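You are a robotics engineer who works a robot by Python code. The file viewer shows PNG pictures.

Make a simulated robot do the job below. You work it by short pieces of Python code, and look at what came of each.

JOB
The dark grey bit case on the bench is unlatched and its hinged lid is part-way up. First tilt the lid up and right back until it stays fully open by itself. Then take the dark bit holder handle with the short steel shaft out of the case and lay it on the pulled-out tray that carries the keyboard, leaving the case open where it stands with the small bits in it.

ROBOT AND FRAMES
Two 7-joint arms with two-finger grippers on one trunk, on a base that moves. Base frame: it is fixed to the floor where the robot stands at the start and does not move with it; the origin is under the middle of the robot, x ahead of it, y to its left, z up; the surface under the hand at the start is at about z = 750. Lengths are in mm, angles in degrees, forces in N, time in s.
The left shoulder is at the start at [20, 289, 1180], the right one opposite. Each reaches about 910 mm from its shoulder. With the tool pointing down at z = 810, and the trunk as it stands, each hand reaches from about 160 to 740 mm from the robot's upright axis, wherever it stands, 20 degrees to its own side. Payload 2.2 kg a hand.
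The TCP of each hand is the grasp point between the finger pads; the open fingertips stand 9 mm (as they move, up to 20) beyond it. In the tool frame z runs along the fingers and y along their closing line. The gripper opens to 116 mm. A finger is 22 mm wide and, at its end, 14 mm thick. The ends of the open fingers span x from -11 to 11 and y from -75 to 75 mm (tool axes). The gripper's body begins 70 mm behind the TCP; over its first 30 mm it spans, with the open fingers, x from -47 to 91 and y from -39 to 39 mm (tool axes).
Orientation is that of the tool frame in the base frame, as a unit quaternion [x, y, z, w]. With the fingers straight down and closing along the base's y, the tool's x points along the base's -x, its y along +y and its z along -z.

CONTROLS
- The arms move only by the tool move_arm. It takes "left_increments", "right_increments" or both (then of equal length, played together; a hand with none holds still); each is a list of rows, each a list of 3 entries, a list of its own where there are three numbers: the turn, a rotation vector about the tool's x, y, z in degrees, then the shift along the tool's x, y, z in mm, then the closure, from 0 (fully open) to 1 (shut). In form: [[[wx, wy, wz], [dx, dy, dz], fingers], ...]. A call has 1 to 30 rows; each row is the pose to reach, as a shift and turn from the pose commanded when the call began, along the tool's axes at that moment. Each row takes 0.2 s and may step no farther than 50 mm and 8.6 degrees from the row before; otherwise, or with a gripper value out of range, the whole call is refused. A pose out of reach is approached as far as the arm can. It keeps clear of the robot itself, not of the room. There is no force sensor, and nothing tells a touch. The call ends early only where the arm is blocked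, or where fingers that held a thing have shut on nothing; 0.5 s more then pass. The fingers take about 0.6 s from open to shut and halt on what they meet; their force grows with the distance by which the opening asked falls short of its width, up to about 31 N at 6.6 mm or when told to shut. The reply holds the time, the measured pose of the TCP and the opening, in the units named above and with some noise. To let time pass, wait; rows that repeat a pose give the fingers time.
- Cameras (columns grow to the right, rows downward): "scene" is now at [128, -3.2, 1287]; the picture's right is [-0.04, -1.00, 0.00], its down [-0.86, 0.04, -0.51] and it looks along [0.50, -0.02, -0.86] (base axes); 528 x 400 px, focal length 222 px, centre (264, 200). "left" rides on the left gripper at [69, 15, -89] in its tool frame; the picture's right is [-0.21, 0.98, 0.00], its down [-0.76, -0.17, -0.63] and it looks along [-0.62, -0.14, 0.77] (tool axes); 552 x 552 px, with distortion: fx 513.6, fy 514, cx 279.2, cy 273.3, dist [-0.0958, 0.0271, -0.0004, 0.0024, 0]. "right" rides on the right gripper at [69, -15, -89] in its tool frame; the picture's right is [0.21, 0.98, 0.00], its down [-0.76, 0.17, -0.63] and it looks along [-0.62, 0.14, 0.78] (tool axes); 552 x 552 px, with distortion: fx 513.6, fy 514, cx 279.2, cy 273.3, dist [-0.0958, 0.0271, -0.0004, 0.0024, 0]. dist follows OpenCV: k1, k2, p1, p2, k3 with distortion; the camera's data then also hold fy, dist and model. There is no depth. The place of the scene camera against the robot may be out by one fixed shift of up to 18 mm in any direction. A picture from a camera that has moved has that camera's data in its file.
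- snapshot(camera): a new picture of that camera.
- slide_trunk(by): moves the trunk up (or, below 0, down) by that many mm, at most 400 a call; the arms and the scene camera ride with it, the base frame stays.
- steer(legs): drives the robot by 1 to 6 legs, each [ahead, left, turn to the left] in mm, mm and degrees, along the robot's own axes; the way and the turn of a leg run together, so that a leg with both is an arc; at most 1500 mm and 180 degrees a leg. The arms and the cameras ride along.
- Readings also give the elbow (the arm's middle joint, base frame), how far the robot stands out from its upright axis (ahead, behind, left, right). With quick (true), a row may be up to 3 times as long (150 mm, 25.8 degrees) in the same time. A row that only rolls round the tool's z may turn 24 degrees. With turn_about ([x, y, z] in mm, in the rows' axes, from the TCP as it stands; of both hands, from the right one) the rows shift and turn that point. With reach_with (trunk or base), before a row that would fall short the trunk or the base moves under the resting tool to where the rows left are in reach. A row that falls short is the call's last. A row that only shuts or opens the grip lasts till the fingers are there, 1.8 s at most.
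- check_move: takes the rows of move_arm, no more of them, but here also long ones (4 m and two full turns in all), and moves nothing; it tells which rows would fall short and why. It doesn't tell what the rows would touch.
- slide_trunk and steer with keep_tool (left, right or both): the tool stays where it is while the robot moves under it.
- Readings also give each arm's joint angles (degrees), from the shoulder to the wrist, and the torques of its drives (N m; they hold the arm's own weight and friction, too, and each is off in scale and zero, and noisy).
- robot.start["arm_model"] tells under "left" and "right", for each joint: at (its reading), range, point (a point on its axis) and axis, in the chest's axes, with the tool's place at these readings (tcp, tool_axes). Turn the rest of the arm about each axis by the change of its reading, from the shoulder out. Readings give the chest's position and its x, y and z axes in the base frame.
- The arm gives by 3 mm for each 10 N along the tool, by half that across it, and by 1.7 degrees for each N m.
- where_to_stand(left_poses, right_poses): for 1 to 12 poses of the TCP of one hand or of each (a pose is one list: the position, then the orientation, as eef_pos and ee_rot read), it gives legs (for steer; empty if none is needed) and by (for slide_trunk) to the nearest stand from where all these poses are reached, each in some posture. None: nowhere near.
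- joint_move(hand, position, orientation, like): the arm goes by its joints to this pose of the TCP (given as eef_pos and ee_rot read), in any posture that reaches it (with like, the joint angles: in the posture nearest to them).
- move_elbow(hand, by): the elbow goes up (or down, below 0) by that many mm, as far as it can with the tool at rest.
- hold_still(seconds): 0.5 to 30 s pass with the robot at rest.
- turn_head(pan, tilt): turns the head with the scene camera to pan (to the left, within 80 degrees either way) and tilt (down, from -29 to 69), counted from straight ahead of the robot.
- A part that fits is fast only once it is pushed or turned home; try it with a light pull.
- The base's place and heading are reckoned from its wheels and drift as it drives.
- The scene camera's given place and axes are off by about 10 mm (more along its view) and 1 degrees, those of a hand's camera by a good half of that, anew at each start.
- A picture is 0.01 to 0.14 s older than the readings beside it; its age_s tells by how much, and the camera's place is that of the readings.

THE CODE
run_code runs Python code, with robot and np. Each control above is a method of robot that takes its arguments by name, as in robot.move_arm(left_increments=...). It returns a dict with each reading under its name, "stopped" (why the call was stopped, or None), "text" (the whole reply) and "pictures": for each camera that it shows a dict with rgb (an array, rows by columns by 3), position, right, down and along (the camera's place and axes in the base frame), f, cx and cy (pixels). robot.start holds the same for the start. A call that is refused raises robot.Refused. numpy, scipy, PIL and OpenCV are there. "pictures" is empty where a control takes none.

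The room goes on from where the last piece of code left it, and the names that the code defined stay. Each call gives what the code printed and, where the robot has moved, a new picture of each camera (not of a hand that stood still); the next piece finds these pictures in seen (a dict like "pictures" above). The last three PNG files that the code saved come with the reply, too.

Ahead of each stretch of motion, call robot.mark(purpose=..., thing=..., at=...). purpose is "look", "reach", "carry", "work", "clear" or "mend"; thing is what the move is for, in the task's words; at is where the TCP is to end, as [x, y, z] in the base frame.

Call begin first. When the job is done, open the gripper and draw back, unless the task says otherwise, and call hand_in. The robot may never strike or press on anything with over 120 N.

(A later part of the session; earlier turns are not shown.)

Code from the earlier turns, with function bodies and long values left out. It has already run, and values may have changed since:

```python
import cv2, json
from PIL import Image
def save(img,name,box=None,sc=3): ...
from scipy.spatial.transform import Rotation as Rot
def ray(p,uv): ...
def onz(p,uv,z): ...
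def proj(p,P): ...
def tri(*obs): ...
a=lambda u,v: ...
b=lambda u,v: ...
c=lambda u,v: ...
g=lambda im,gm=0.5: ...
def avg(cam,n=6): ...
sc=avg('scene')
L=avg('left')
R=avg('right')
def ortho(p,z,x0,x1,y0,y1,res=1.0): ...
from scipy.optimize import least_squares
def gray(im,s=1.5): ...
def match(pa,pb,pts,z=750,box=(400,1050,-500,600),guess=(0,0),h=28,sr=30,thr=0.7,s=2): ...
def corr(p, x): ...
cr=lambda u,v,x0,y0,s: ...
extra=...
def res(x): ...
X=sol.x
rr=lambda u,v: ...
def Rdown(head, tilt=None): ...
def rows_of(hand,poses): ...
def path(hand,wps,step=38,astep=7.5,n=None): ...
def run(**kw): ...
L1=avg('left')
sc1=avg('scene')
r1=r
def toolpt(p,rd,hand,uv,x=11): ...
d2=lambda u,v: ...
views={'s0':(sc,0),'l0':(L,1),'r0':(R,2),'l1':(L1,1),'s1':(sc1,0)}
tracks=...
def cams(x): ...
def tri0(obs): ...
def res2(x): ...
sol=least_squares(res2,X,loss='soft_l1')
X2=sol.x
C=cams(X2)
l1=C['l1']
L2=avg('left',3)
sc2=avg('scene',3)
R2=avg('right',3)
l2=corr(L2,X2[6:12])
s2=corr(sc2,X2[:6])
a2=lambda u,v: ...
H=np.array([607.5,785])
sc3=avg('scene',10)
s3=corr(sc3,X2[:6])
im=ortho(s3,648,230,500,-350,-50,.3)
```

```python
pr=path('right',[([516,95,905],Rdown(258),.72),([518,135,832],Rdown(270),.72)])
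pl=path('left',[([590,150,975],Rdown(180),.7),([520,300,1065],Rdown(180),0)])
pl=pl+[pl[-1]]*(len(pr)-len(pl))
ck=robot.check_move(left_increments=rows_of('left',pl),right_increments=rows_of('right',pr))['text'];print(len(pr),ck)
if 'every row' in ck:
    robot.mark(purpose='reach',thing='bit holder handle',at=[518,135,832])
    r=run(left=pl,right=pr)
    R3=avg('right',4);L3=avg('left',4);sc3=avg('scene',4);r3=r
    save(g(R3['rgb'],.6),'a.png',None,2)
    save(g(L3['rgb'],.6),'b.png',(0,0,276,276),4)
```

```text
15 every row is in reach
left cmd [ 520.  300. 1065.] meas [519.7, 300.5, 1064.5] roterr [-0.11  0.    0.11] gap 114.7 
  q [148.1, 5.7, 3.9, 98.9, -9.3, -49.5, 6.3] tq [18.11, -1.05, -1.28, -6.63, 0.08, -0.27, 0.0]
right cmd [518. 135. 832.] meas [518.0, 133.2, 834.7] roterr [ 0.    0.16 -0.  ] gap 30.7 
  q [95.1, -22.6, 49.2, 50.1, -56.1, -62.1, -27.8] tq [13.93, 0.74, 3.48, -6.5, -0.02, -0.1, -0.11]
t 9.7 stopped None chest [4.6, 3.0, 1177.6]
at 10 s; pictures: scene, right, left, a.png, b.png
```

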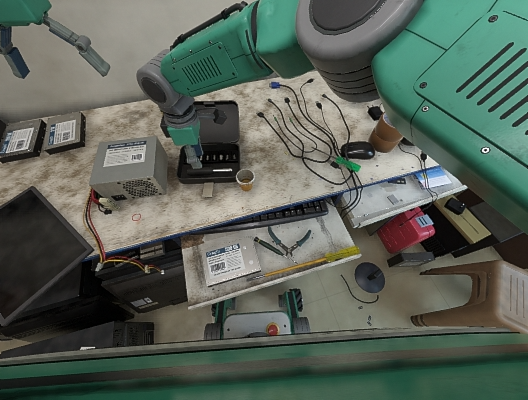

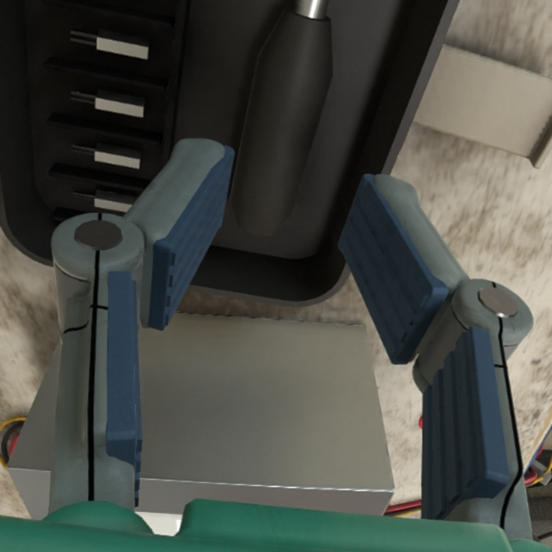

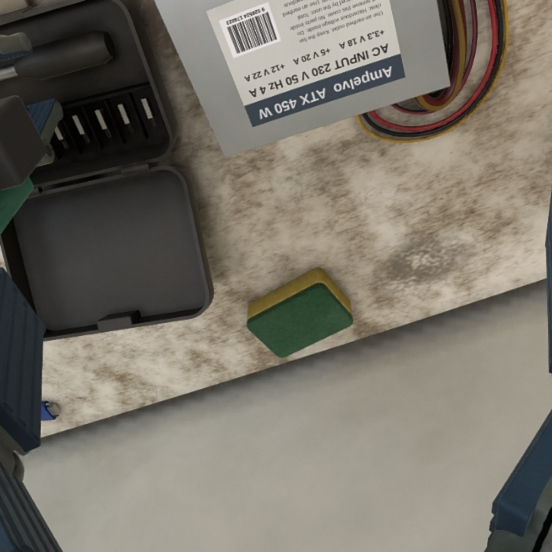

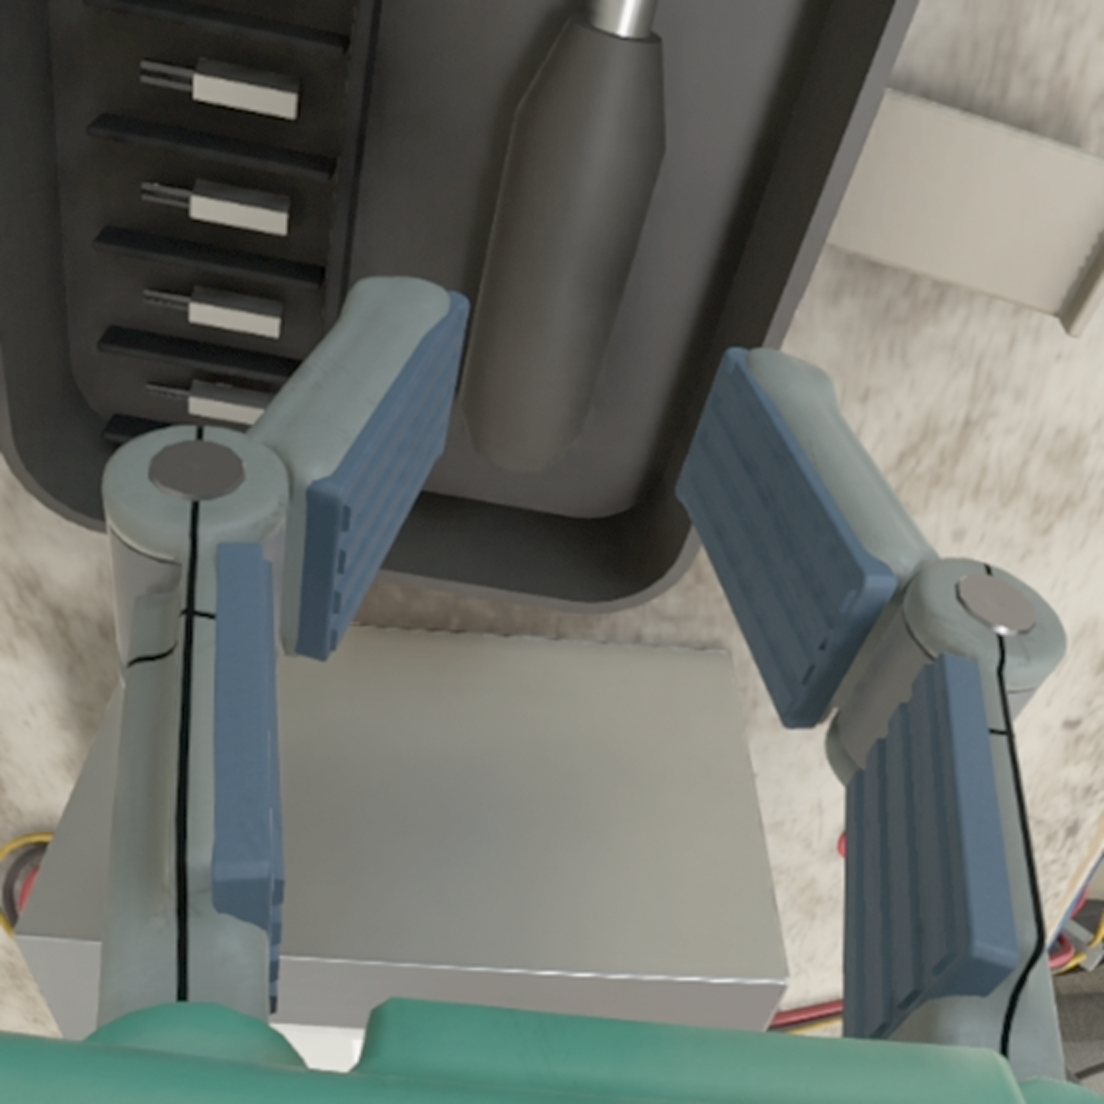

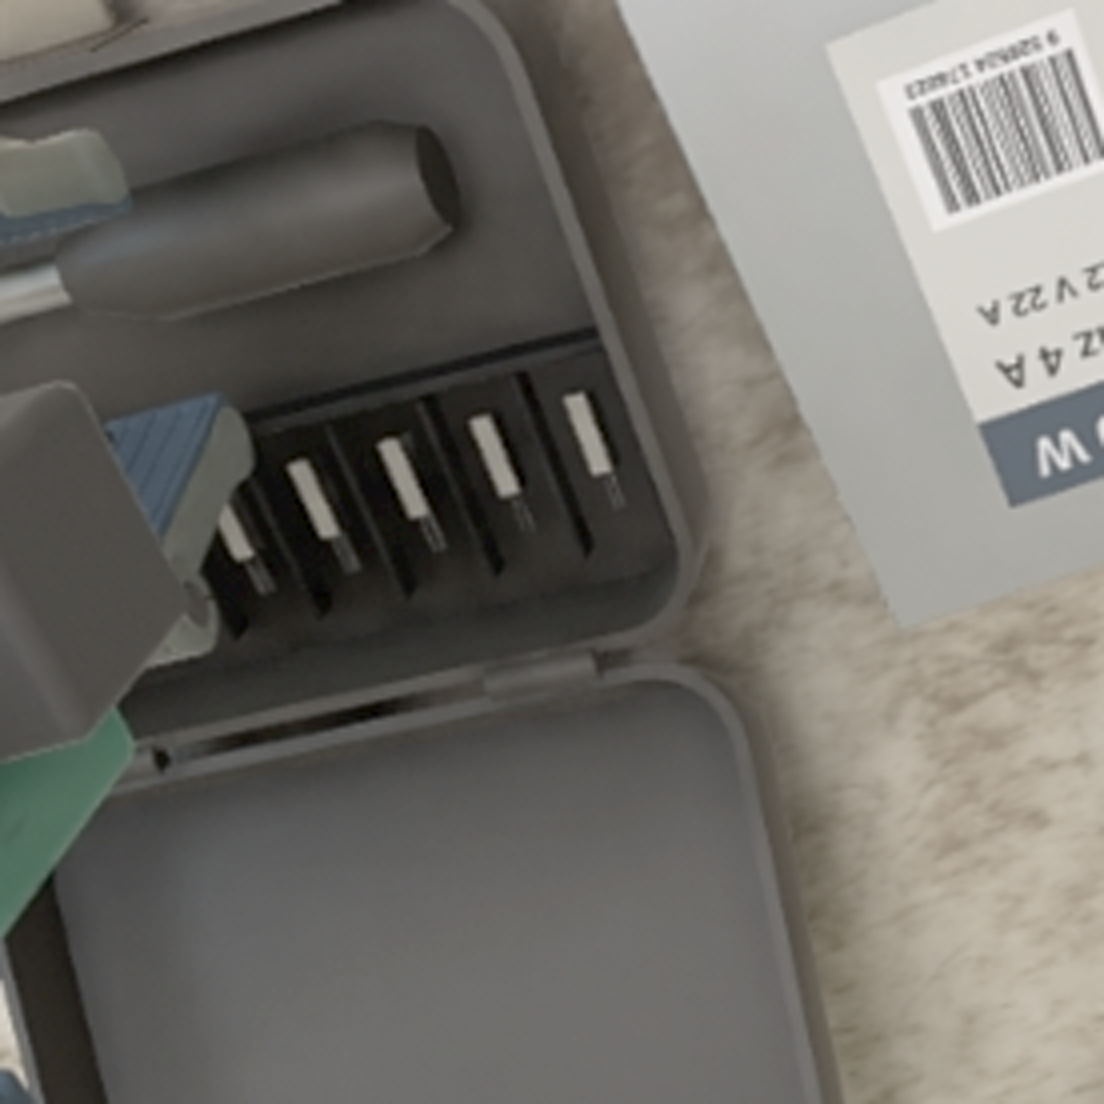

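```python
views.update({'r3':(R3,2),'l3':(L3,1)})
tracks['bit8a'].update({'l3':c(576,393)});tracks['bit8b'].update({'l3':c(603,475),'r3':d2(188,405)})
tracks['bit7a'].update({'l3':c(481,416),'r3':d2(280,327)});tracks['bit7b'].update({'l3':c(511,496),'r3':d2(189,312)})
tracks['bit6a'].update({'l3':c(388,439),'r3':d2(288,223)});tracks['bit6b'].update({'l3':c(421,517),'r3':d2(190,206)})
tracks['bit5a']={'l0':c(530,151),'l3':c(297,461),'r3':d2(297,105)};tracks['bit5b']={'l0':c(559,238),'l3':c(332,537),'r3':d2(193,86)}
tracks['psu']={'l0':(303,67),'l3':c(902,628),'s0':a(112,322)}
tracks['ftipfar']={'r3':d2(444,453),'l3':c(220,395)}
del tracks['shaftroot']
def res3(x):
    out=list(res2(x));p=corr(R3,x[12:18])
    kR=toolpt(p,r3,'right',d2(995,603));kL=toolpt(p,r3,'right',d2(196,469))
    tL=toolpt(p,r3,'right',d2(468,300));tR=toolpt(p,r3,'right',d2(728,351))
    fL=toolpt(p,r3,'right',d2(444,453),-11);fR=toolpt(p,r3,'right',d2(676,493),-11)
    out+=[(kR[1]+kL[1])/.7,(kR[2]-kL[2])/.7,(tL[1]+tR[1])/.7,(fL[1]+fR[1])/.7]
    res3.v=(kR,kL,tL,tR,fL,fR)
    return np.array(out)
sol=least_squares(res3,X2,loss='soft_l1');X3=sol.x;print(X3,sol.cost);print(res3.v)
C=cams(X3)
for k,t in tracks.items(): print(k,tri0([(C[v],uv) for v,uv in t.items()]),tri(*[(C[v],uv) for v,uv in t.items()])[1])
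p=C['r3']
for z in (766,770):
    print(z,'handle',[onz(p,d2(*uv),z) for uv in [(516,112),(665,150),(466,395),(590,405),(622,10)]])
print('front rim inner',[onz(p,d2(*uv),784) for uv in [(893,0),(765,340)]],'divider',[onz(p,d2(*uv),765) for uv in [(375,10),(345,260)]])
print('finger outer',[toolpt(p,r3,'right',d2(*uv)) for uv in [(828,378),(838,408),(880,475),(935,555)]])
print('floor end',[ (onz(p,d2(520,508),z)) for z in (754,757,760)])
print('L3 handle',[onz(C['l3'],c(*uv),769) for uv in [(375,122),(415,258),(437,177)]])
```

```text
[ -1.11   0.92   0.93  15.12   5.33  -4.83   0.07  -0.14   0.21   3.02
  -1.24  -0.24  -0.28   0.3    0.16  -3.61   6.8   -1.5  751.23  65.15] 43.2383941853396
(array([ 11.  ,  35.42, -26.26]), array([ 11.  , -35.42, -26.51]), array([ 11.  , -15.54,  12.33]), array([11.  , 15.16, 12.52]), array([-11.  , -15.02,  13.55]), array([-11.  ,  15.51,  13.82]))
bit1a [564.78  44.24 760.61] [0.2, 0.2, 0.4]
bit1b [580.49  43.74 761.38] [0.3, 0.1, 0.2]
bit8a [564.98 183.74 762.8 ] [0.3, 0.2, 0.3]
bit8b [581.12 183.19 763.34] [0.2, 0.2, 0.3, 0.2]
bit7a [564.86 163.86 762.34] [0.2, 0.4, 0.4, 0.3]
bit7b [580.94 163.48 763.28] [0.3, 0.4, 0.3, 0.2]
bit6a [564.63 143.89 762.4 ] [0.2, 0.4, 0.4, 0.3]
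bit6b [580.85 143.61 763.15] [0.2, 0.5, 0.4, 0.2]
tabTL [581.92 129.07 910.95] [0.5, 1.3, 0.9]
tabTR [581.57  98.21 911.09] [0.5, 0.8, 0.3]
tabBL [561.14 128.75 901.01] [0.2, 0.2, 0.2]
tabBR [560.36  98.36 900.  ] [0.3, 0.7, 0.4]
shaftend [518.31  49.69 764.32] [0.4, 0.4]
divR [554.38  32.8  763.94] [0.1, 0.1]
divL [555.81 194.94 766.42] [0.1, 0.1]
sp0 [865.39 228.23 775.05] [0.1, 0.1]
sp1 [822.46 311.85 781.03] [0.2, 0.2]
sp2 [766.81 288.3  777.87] [1.0, 1.0]
sp3 [800.85 205.38 776.92] [1.4, 1.4]
bit5a [564.43 123.76 762.95] [0.4, 0.4, 0.2]
bit5b [580.63 123.72 763.72] [0.3, 0.2, 0.1]
psu [593.02 248.6  839.02] [0.3, 0.2, 0.4]
ftipfar [533.03 144.42 820.75] [0.1, 0.1]
766 handle [array([530.64, 116.98, 766.  ]), array([506.57, 117.71, 766.  ]), array([529.78, 168.57, 766.  ]), array([507.07, 165.85, 766.  ]), array([518.4 ,  99.21, 766.  ])]
770 handle [array([530.76, 115.83, 770.  ]), array([507.28, 116.54, 770.  ]), array([529.92, 166.15, 770.  ]), array([507.76, 163.49, 770.  ]), array([518.82,  98.49, 770.  ])]
front rim inner [array([486.21,  86.73, 784.  ]), array([486.07, 137.71, 784.  ])] divider [array([553.86, 106.96, 765.  ]), array([554.2 , 147.29, 765.  ])]
finger outer [array([11.  , 27.32, 10.89]), array([11.  , 26.99,  4.14]), array([11.  , 28.77, -8.25]), array([ 11.  ,  31.16, -20.51])]
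floor end [array([513.56, 200.94, 754.  ]), array([513.93, 198.69, 757.  ]), array([514.31, 196.44, 760.  ])]
L3 handle [array([506.99, 168.56, 769.  ]), array([531.32, 165.79, 769.  ]), array([518.73, 175.69, 769.  ])]
at 10 s; pictures: none, as the robot has not moved
```

```python
pr=path('right',[([518.9,134,773],Rdown(270),.72)],step=16)
ck=robot.check_move(right_increments=rows_of('right',pr))['text'];print(len(pr),ck)
if 'every row' in ck:
    robot.mark(purpose='reach',thing='bit holder handle',at=[519,134,773])
    r=run(right=pr)
    R4=avg('right',3);L4=avg('left',3);r4=r
    save(g(R4['rgb'],.6),'a.png',None,2)
    save(g(L4['rgb'],.6),'b.png',(0,0,276,276),4)
```

```text
6 every row is in reach
right cmd [518.9 134.  773. ] meas [518.8, 133.0, 773.7] roterr [-0.16  0.16 -0.  ] gap 30.4 
  q [83.6, -23.1, 53.3, 41.3, -67.1, -63.5, -29.1] tq [14.79, -1.74, 3.67, -3.79, 0.12, 0.06, -0.03]
t 11.4 stopped None chest [5.8, 3.4, 1179.4]
at 11 s; pictures: scene, right, a.png, b.png
```

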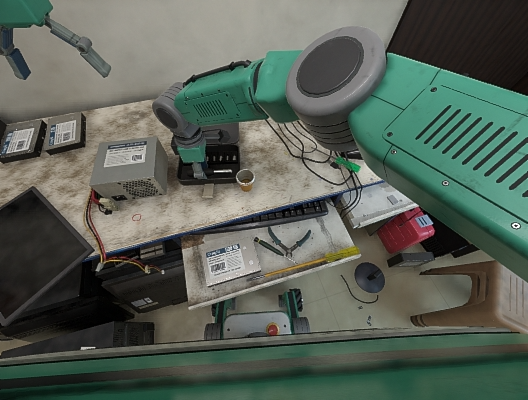

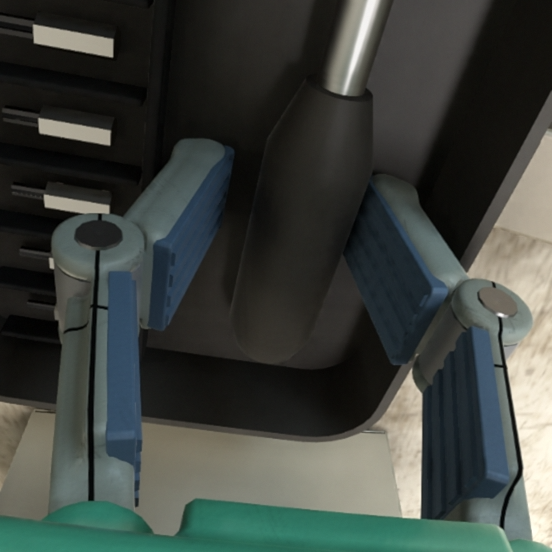

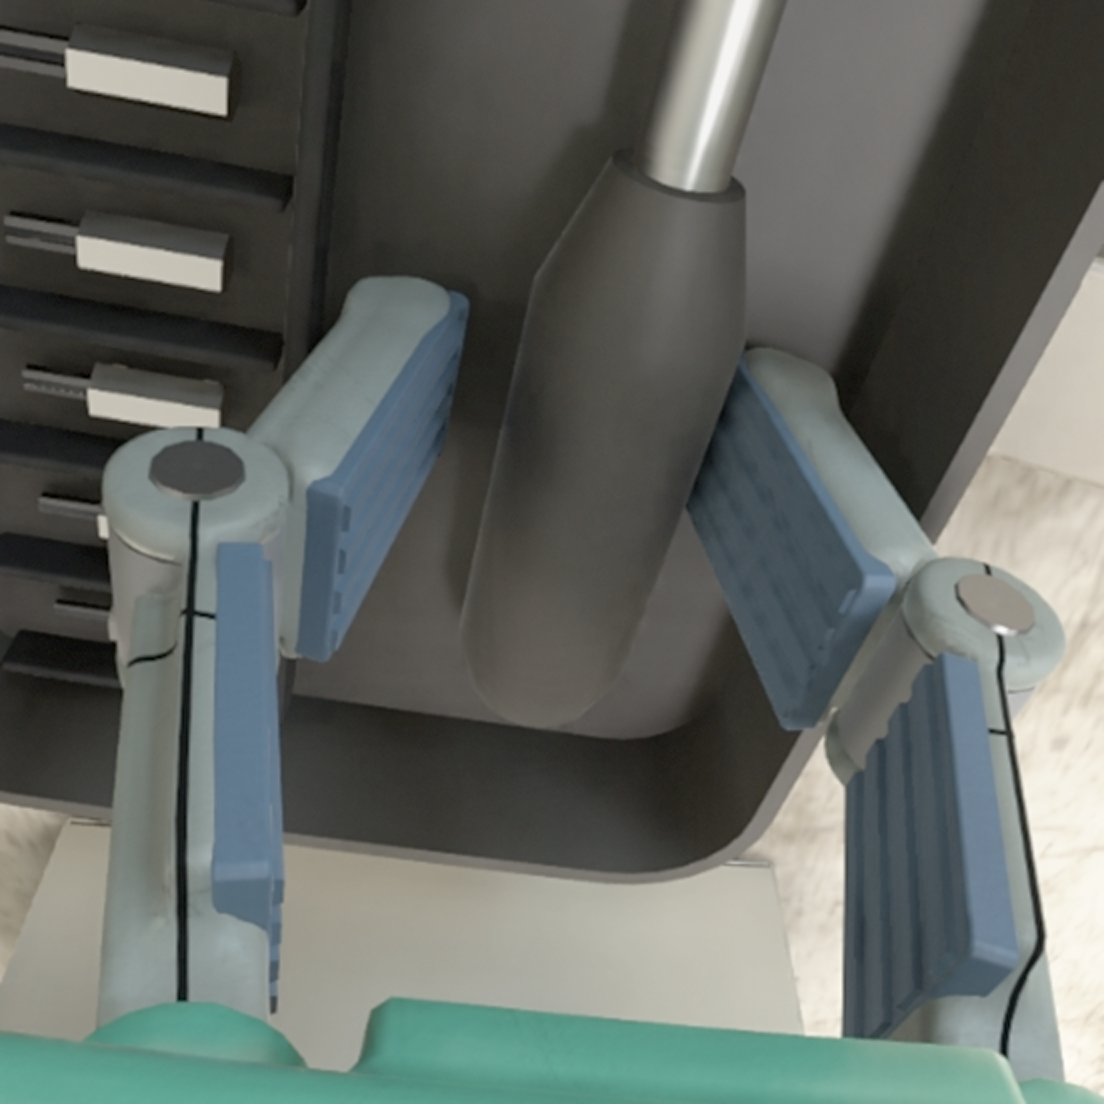

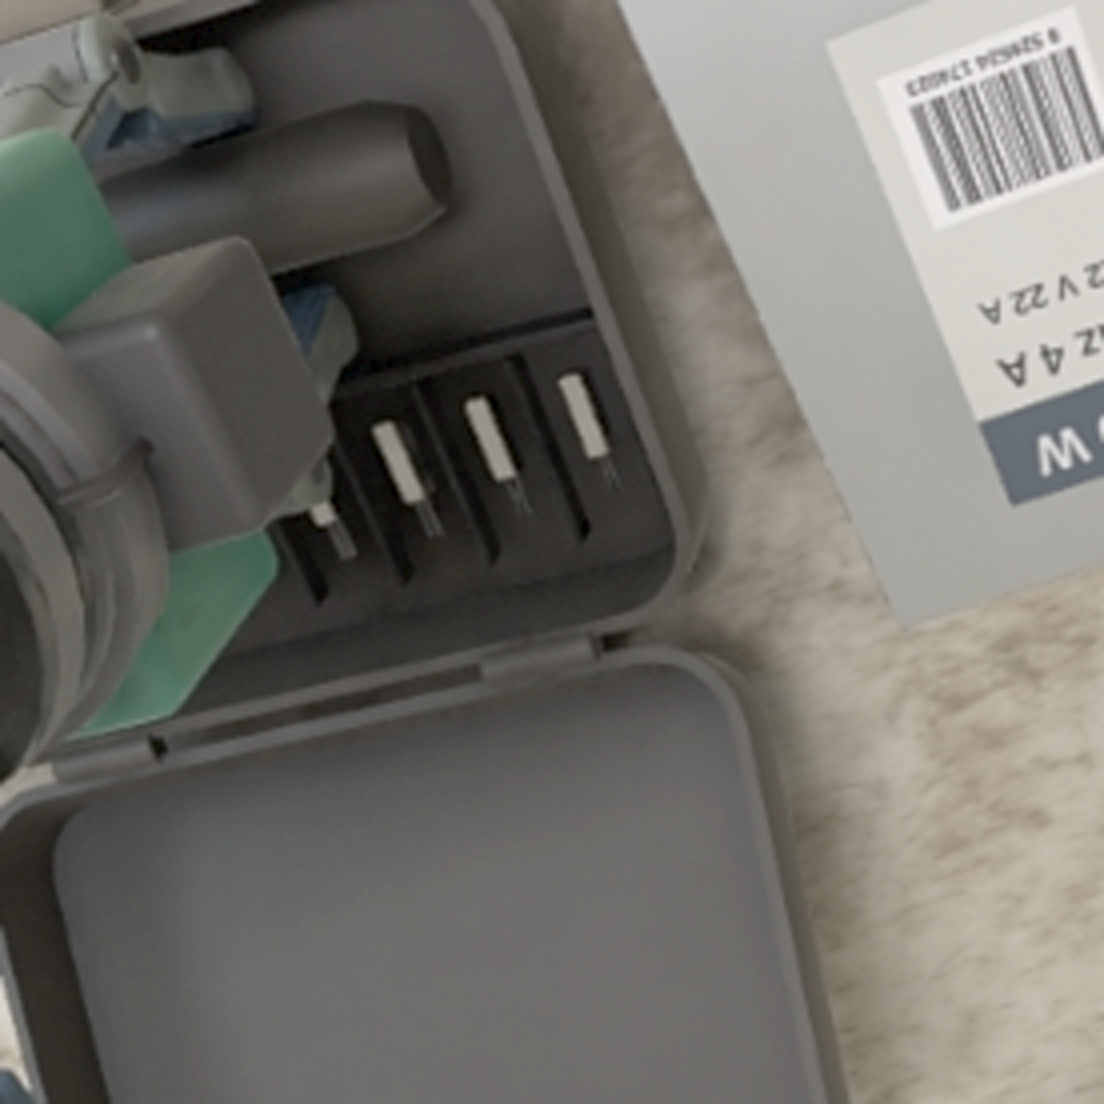

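```python
p=corr(R4,X3[12:18]);l4=corr(L4,X3[6:12])
def intool(rd,hand,P): return Rot.from_quat(rd[hand+'_ee_rot']).inv().apply(np.array(P)-rd[hand+'_eef_pos'])
for z in (764,767,770):
    print(z,[onz(p,d2(*uv),z) for uv in [(537,272),(746,335),(461,625),(634,645)]],[onz(l4,c(*uv),z) for uv in [(365,101),(412,238)]])
print('bit6b',tri((p,d2(88,402)),(l4,c(412,499))),'bit5b',tri((p,d2(88,402)),(l4,c(326,522))))
print('bit8a now',onz(l4,c(570,375),762.8))
print('rim',onz(p,d2(1100,188),784),onz(p,d2(922,525),784))
```

```text
764 [array([527.59, 116.14, 764.  ]), array([502.62, 118.51, 764.  ]), array([527.21, 170.67, 764.  ]), array([502.11, 169.34, 764.  ])] [array([504.19, 166.22, 764.  ]), array([529.04, 164.65, 764.  ])]
767 [array([527.84, 114.8 , 767.  ]), array([503.58, 117.11, 767.  ]), array([527.47, 167.79, 767.  ]), array([503.08, 166.49, 767.  ])] [array([503.77, 167.39, 767.  ]), array([528.43, 165.83, 767.  ])]
770 [array([528.09, 113.47, 770.  ]), array([504.54, 115.7 , 770.  ]), array([527.73, 164.9 , 770.  ]), array([504.06, 163.64, 770.  ])] [array([503.36, 168.56, 770.  ]), array([527.82, 167.01, 770.  ])]
bit6b (array([577.2, 143.4, 764.3]), [0.3, 0.3]) bit5b (array([571.6, 132.1, 780.4]), [0.4, 0.4])
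bit8a now [561.22 183.68 762.8 ]
rim [483.56  88.67 784.  ] [482.99 126.47 784.  ]
at 11 s; pictures: none, as the robot has not moved
```

```python
robot.mark(purpose='reach',thing='bit holder handle',at=[516,134,772])
G=np.array([516.2,134,772])
r=run(right=[(G,Rdown(270),.76),(G,Rdown(270),.88),(G,Rdown(270),1)])
R5=avg('right',3);L5=avg('left',3);r5=r
save(g(R5['rgb'],.6),'a.png',None,2)
save(g(L5['rgb'],.6),'b.png',(0,0,276,276),4)
```

```text
right cmd [516.2 134.  772. ] meas [514.8, 133.9, 773.8] roterr [-0.32  0.16 -0.08] gap 20.1 
  q [83.8, -23.0, 53.2, 42.3, -67.0, -63.2, -28.4] tq [14.3, -1.52, 2.99, -5.06, -0.02, -0.13, -0.16]
t 12.5 stopped None chest [5.8, 3.4, 1179.4]
at 13 s; pictures: scene, right, a.png, b.png
```

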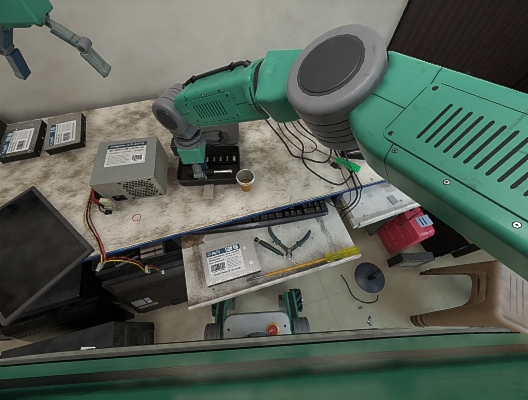

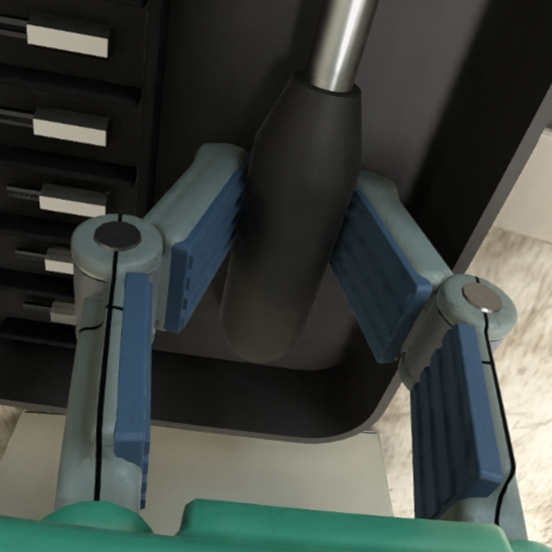

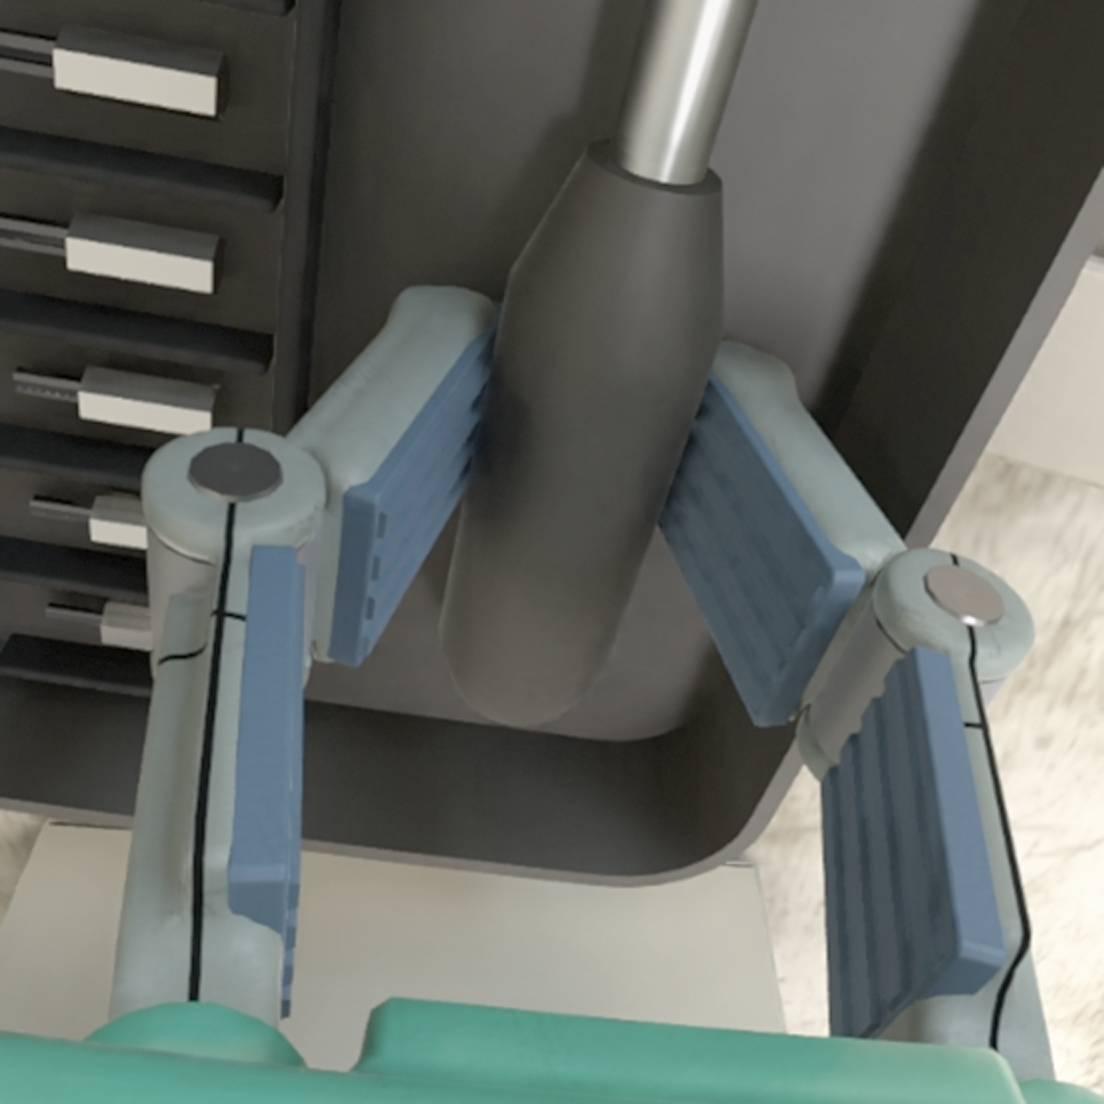

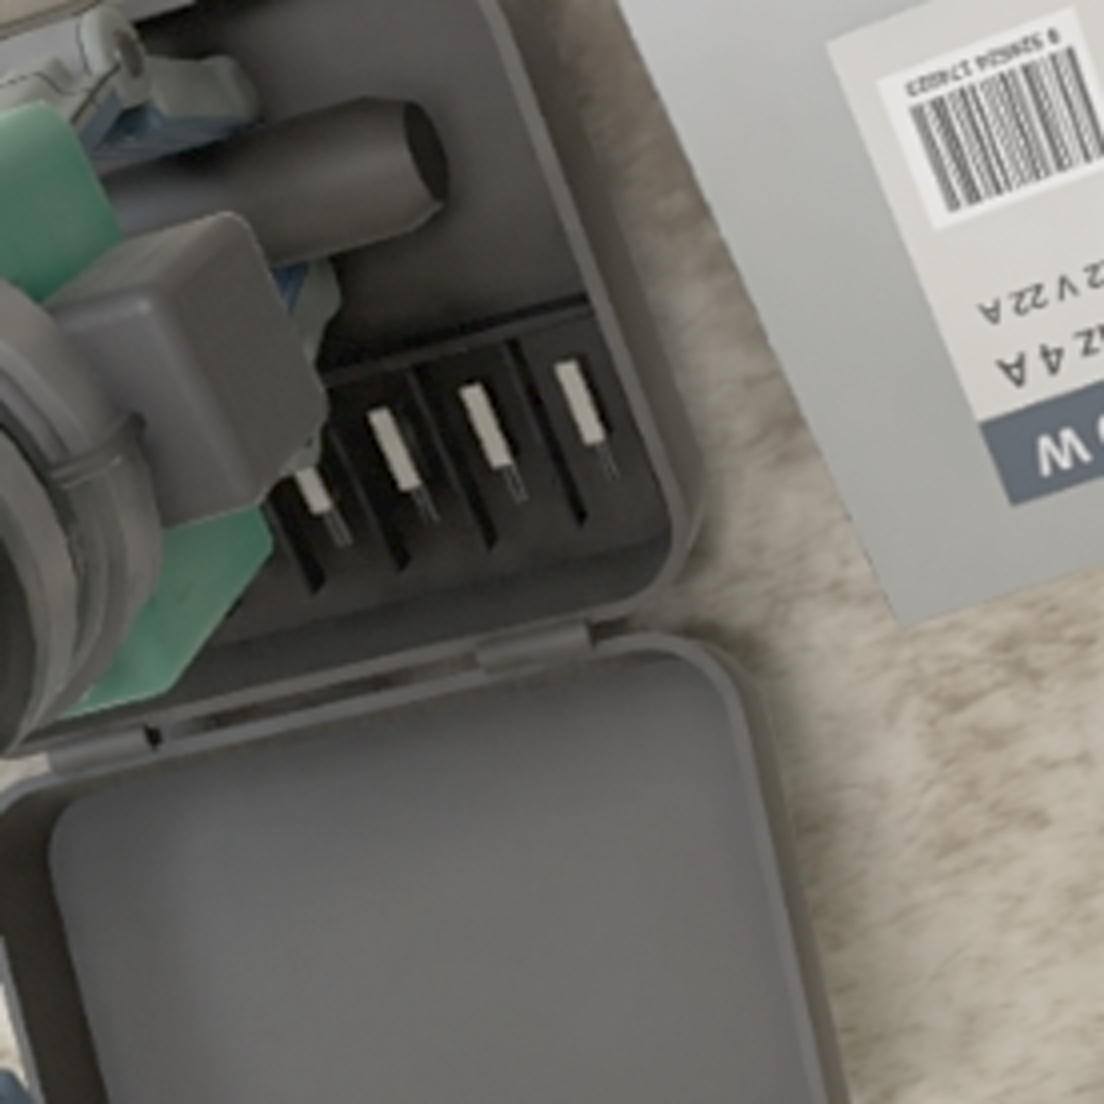

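```python
robot.mark(purpose='carry',thing='bit holder handle',at=[517,133,852])
pr=path('right',[([517,133,852],Rdown(270),1)],step=24)
r=run(right=pr)
R6=avg('right',2);L6=avg('left',2);r6=r
save(g(L6['rgb'],.6),'b.png',(0,0,276,350),3)
```

```text
right cmd [517. 133. 852.] meas [516.5, 133.0, 855.9] roterr [-0.24  0.24 -0.08] gap 20.1 
  q [94.0, -19.7, 57.6, 51.8, -64.6, -66.9, -25.0] tq [14.64, -0.31, 3.85, -5.99, 0.03, 0.05, -0.08]
t 14.1 stopped None chest [5.9, 3.4, 1179.3]
at 14 s; pictures: scene, right, b.png
```

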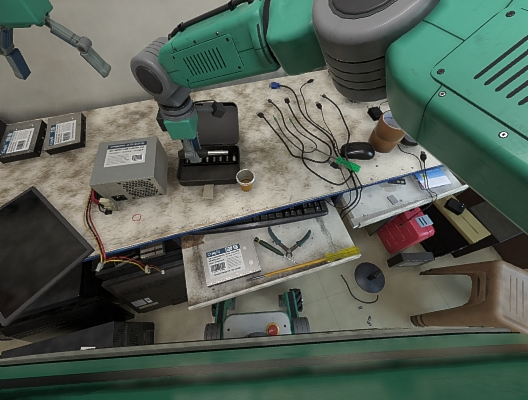

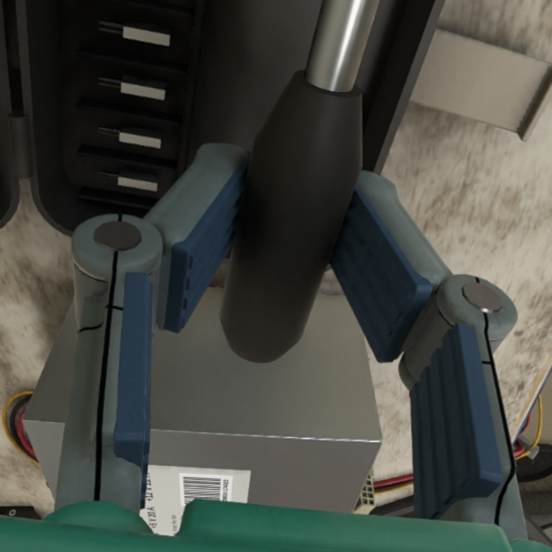

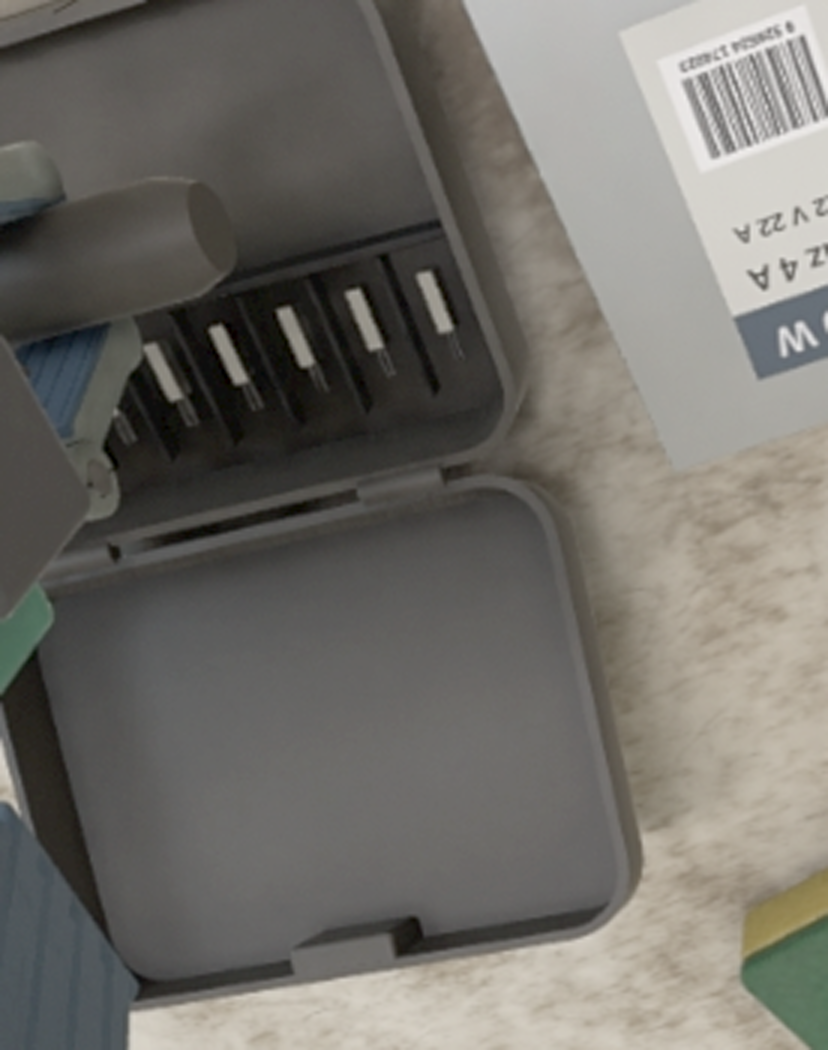

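```python
pr=path('right',[([455,20,868],Rdown(220),1),([365,-185,845],Rdown(140),1),([343,-226,762],Rdown(120),1)])
ck=robot.check_move(right_increments=rows_of('right',pr+[([343,-226,650],Rdown(120),1)]))['text'];print(len(pr),ck)
if 'every row' in ck:
    robot.mark(purpose='carry',thing='bit holder handle',at=[343,-226,762])
    r=run(right=pr)
    R7=avg('right',4);sc7=avg('scene',6);r7=r
    save(g(R7['rgb'],.8),'a.png',None,2)
    save(g(sc7['rgb'],.8),'b.png',(260,170,400,290),8)
```

```text
22 every row is in reach
right cmd [ 343. -226.  762.] meas [344.8, -226.5, 762.4] roterr [ 0.45 -0.13 -0.16] gap 20.1 
  q [116.4, -19.6, -1.2, 123.3, -50.1, 12.4, 126.5] tq [11.43, 0.35, -1.46, -0.65, -0.02, 0.19, -0.17]
t 19.6 stopped None chest [5.1, 0.7, 1179.0]
at 20 s; pictures: scene, right, a.png, b.png
```

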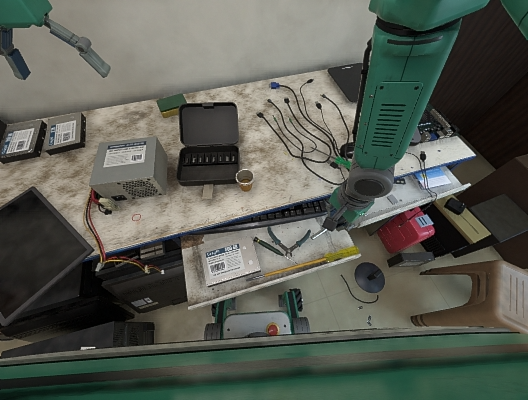

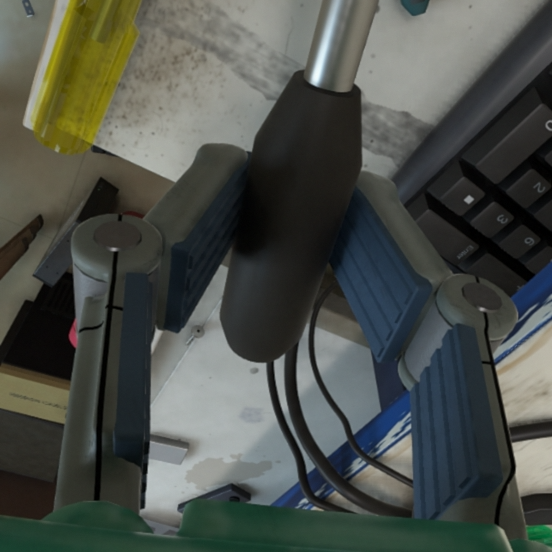

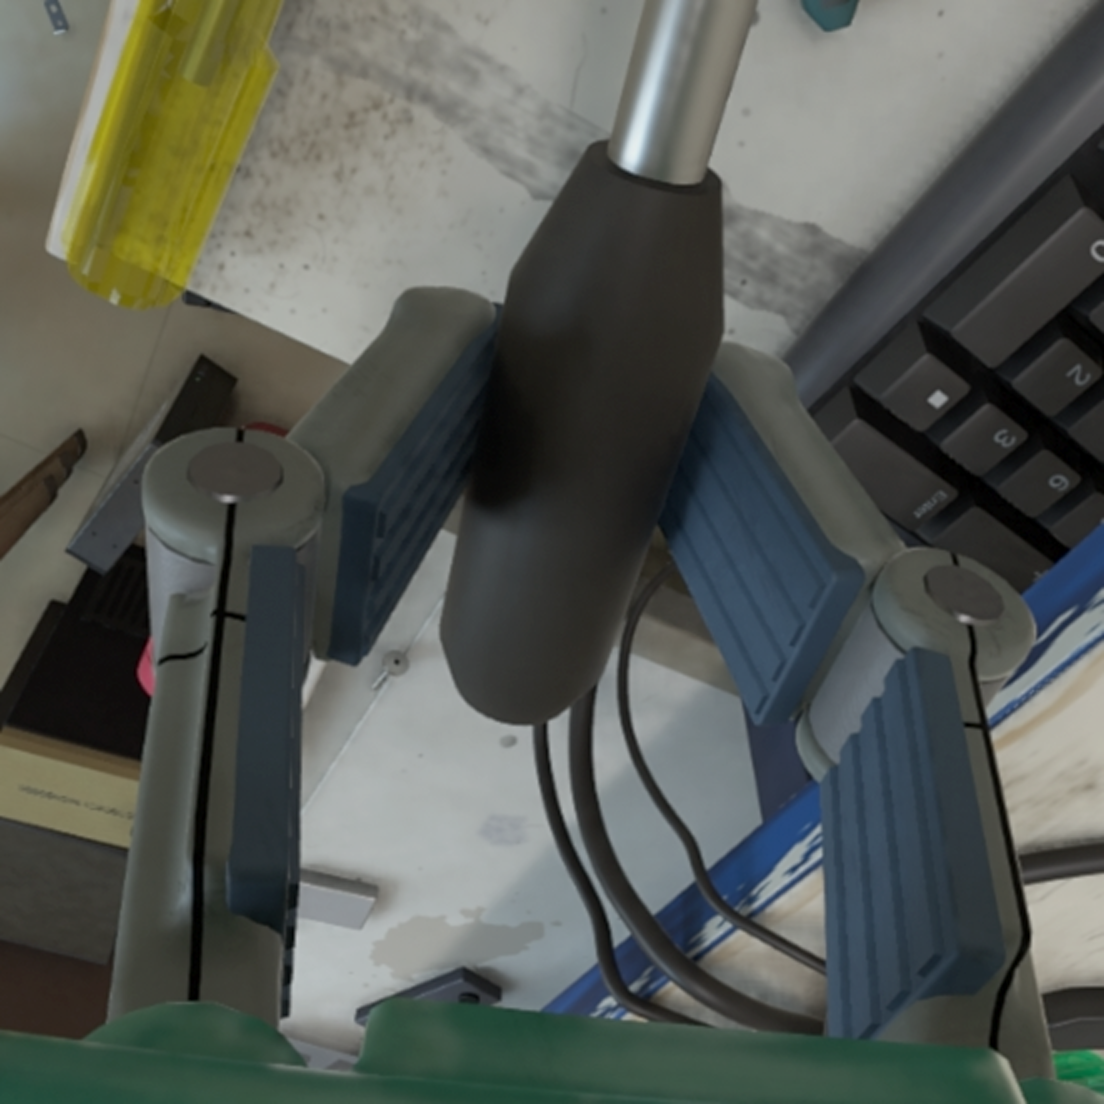

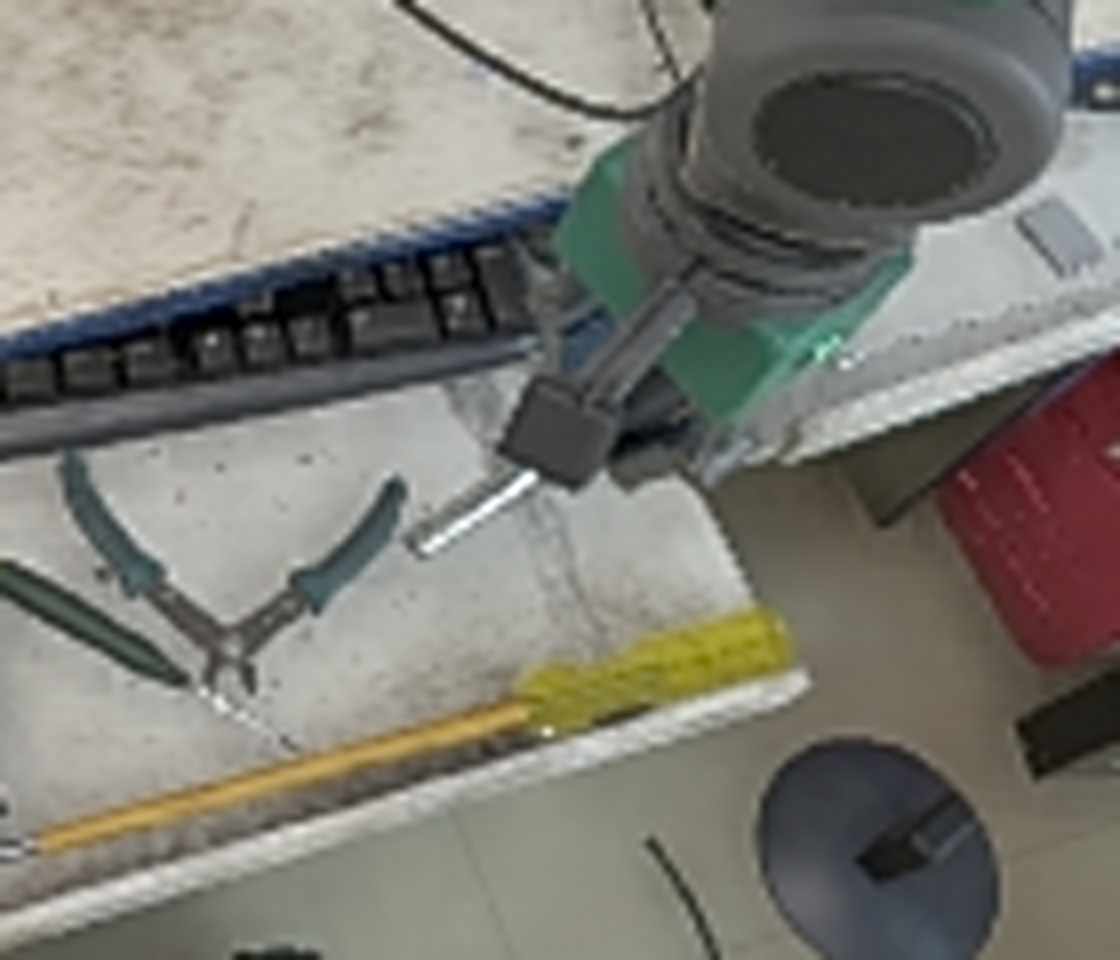

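```python
p7=corr(R7,X3[12:18]);s7=corr(sc7,X3[:6]);s0=corr(sc,X3[:6])
e=lambda u,v:cr(u,v,260,170,8)
print('plier tip',tri((p7,d2(830,26)),(s7,e(397,480))))
print('tray corner',tri((p7,d2(47,250)),(s7,e(810,688))))
print('dot key',tri((p7,d2(937,399)),(s7,e(457,303))))
print('streak',tri((p7,d2(868,250)),(s7,e(442,382))))
print('usb on drawer',tri((p7,d2(377,884)),(s7,e(1017,218))))
print('shaft tip pred',(proj(s7,np.array(r7['right_eef_pos'])+Rot.from_quat(r7['right_ee_rot']).apply([84,0,7]))[0]-[260,170]+.5)*8)
for z in (640,650,660,670,680,690):
    k=[onz(p7,d2(*uv),z) for uv in [(1004,438),(1058,482),(1078,374)]]
    print(z,'pitch',np.linalg.norm(k[0]-k[1]).round(1),np.linalg.norm(k[0]-k[2]).round(1),'edge',onz(p7,d2(345,362),z)[:2],onz(p7,d2(195,292),z)[:2],'scene edge',onz(s7,e(712,510),z)[:2],onz(s7,e(755,603),z)[:2])
print('bench edge',[onz(p7,d2(*uv),751) for uv in [(1104,640),(990,735),(640,1000)]])
for n,z in zip('abc',(635,650,665)):
    A=ortho(s0,z,250,450,-330,-130,.4);B=ortho(p7,z,250,450,-330,-130,.4)
    Image.fromarray(np.hstack([A,B,(A//2+B//2)])).save(n+'.png')
```

```text
plier tip (array([ 367.6, -178. ,  642.7]), [0.3, 0.3])
tray corner (array([ 275.2, -312. ,  657.5]), [2.7, 2.7])
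dot key (array([ 425.5, -205.7,  680. ]), [2.2, 2.2])
streak (array([ 403.3, -199.9,  654.9]), [1.0, 1.0])
usb on drawer (array([ 453.8, -439.1,  671.5]), [1.0, 1.0])
shaft tip pred [420.89 544.09]
640 pitch 23.1 23.3 edge [ 342.62 -304.51] [ 305.73 -312.91] scene edge [ 348.56 -298.69] [ 310.98 -305.65]
650 pitch 22.1 22.3 edge [ 340.59 -298.78] [ 305.4  -306.79] scene edge [ 345.03 -294.35] [ 308.03 -301.21]
660 pitch 21.0 21.2 edge [ 338.56 -293.04] [ 305.07 -300.66] scene edge [ 341.51 -290.01] [ 305.09 -296.76]
670 pitch 19.9 20.1 edge [ 336.53 -287.3 ] [ 304.73 -294.54] scene edge [ 337.99 -285.66] [ 302.15 -292.31]
680 pitch 18.9 19.0 edge [ 334.5  -281.57] [ 304.4  -288.42] scene edge [ 334.47 -281.32] [ 299.21 -287.86]
690 pitch 17.8 18.0 edge [ 332.47 -275.83] [ 304.07 -282.29] scene edge [ 330.95 -276.98] [ 296.27 -283.41]
bench edge [array([ 429.48, -202.92,  751.  ]), array([ 435.42, -226.47,  751.  ]), array([ 456.86, -326.64,  751.  ])]
at 20 s; pictures: a.png, b.png, c.png
```

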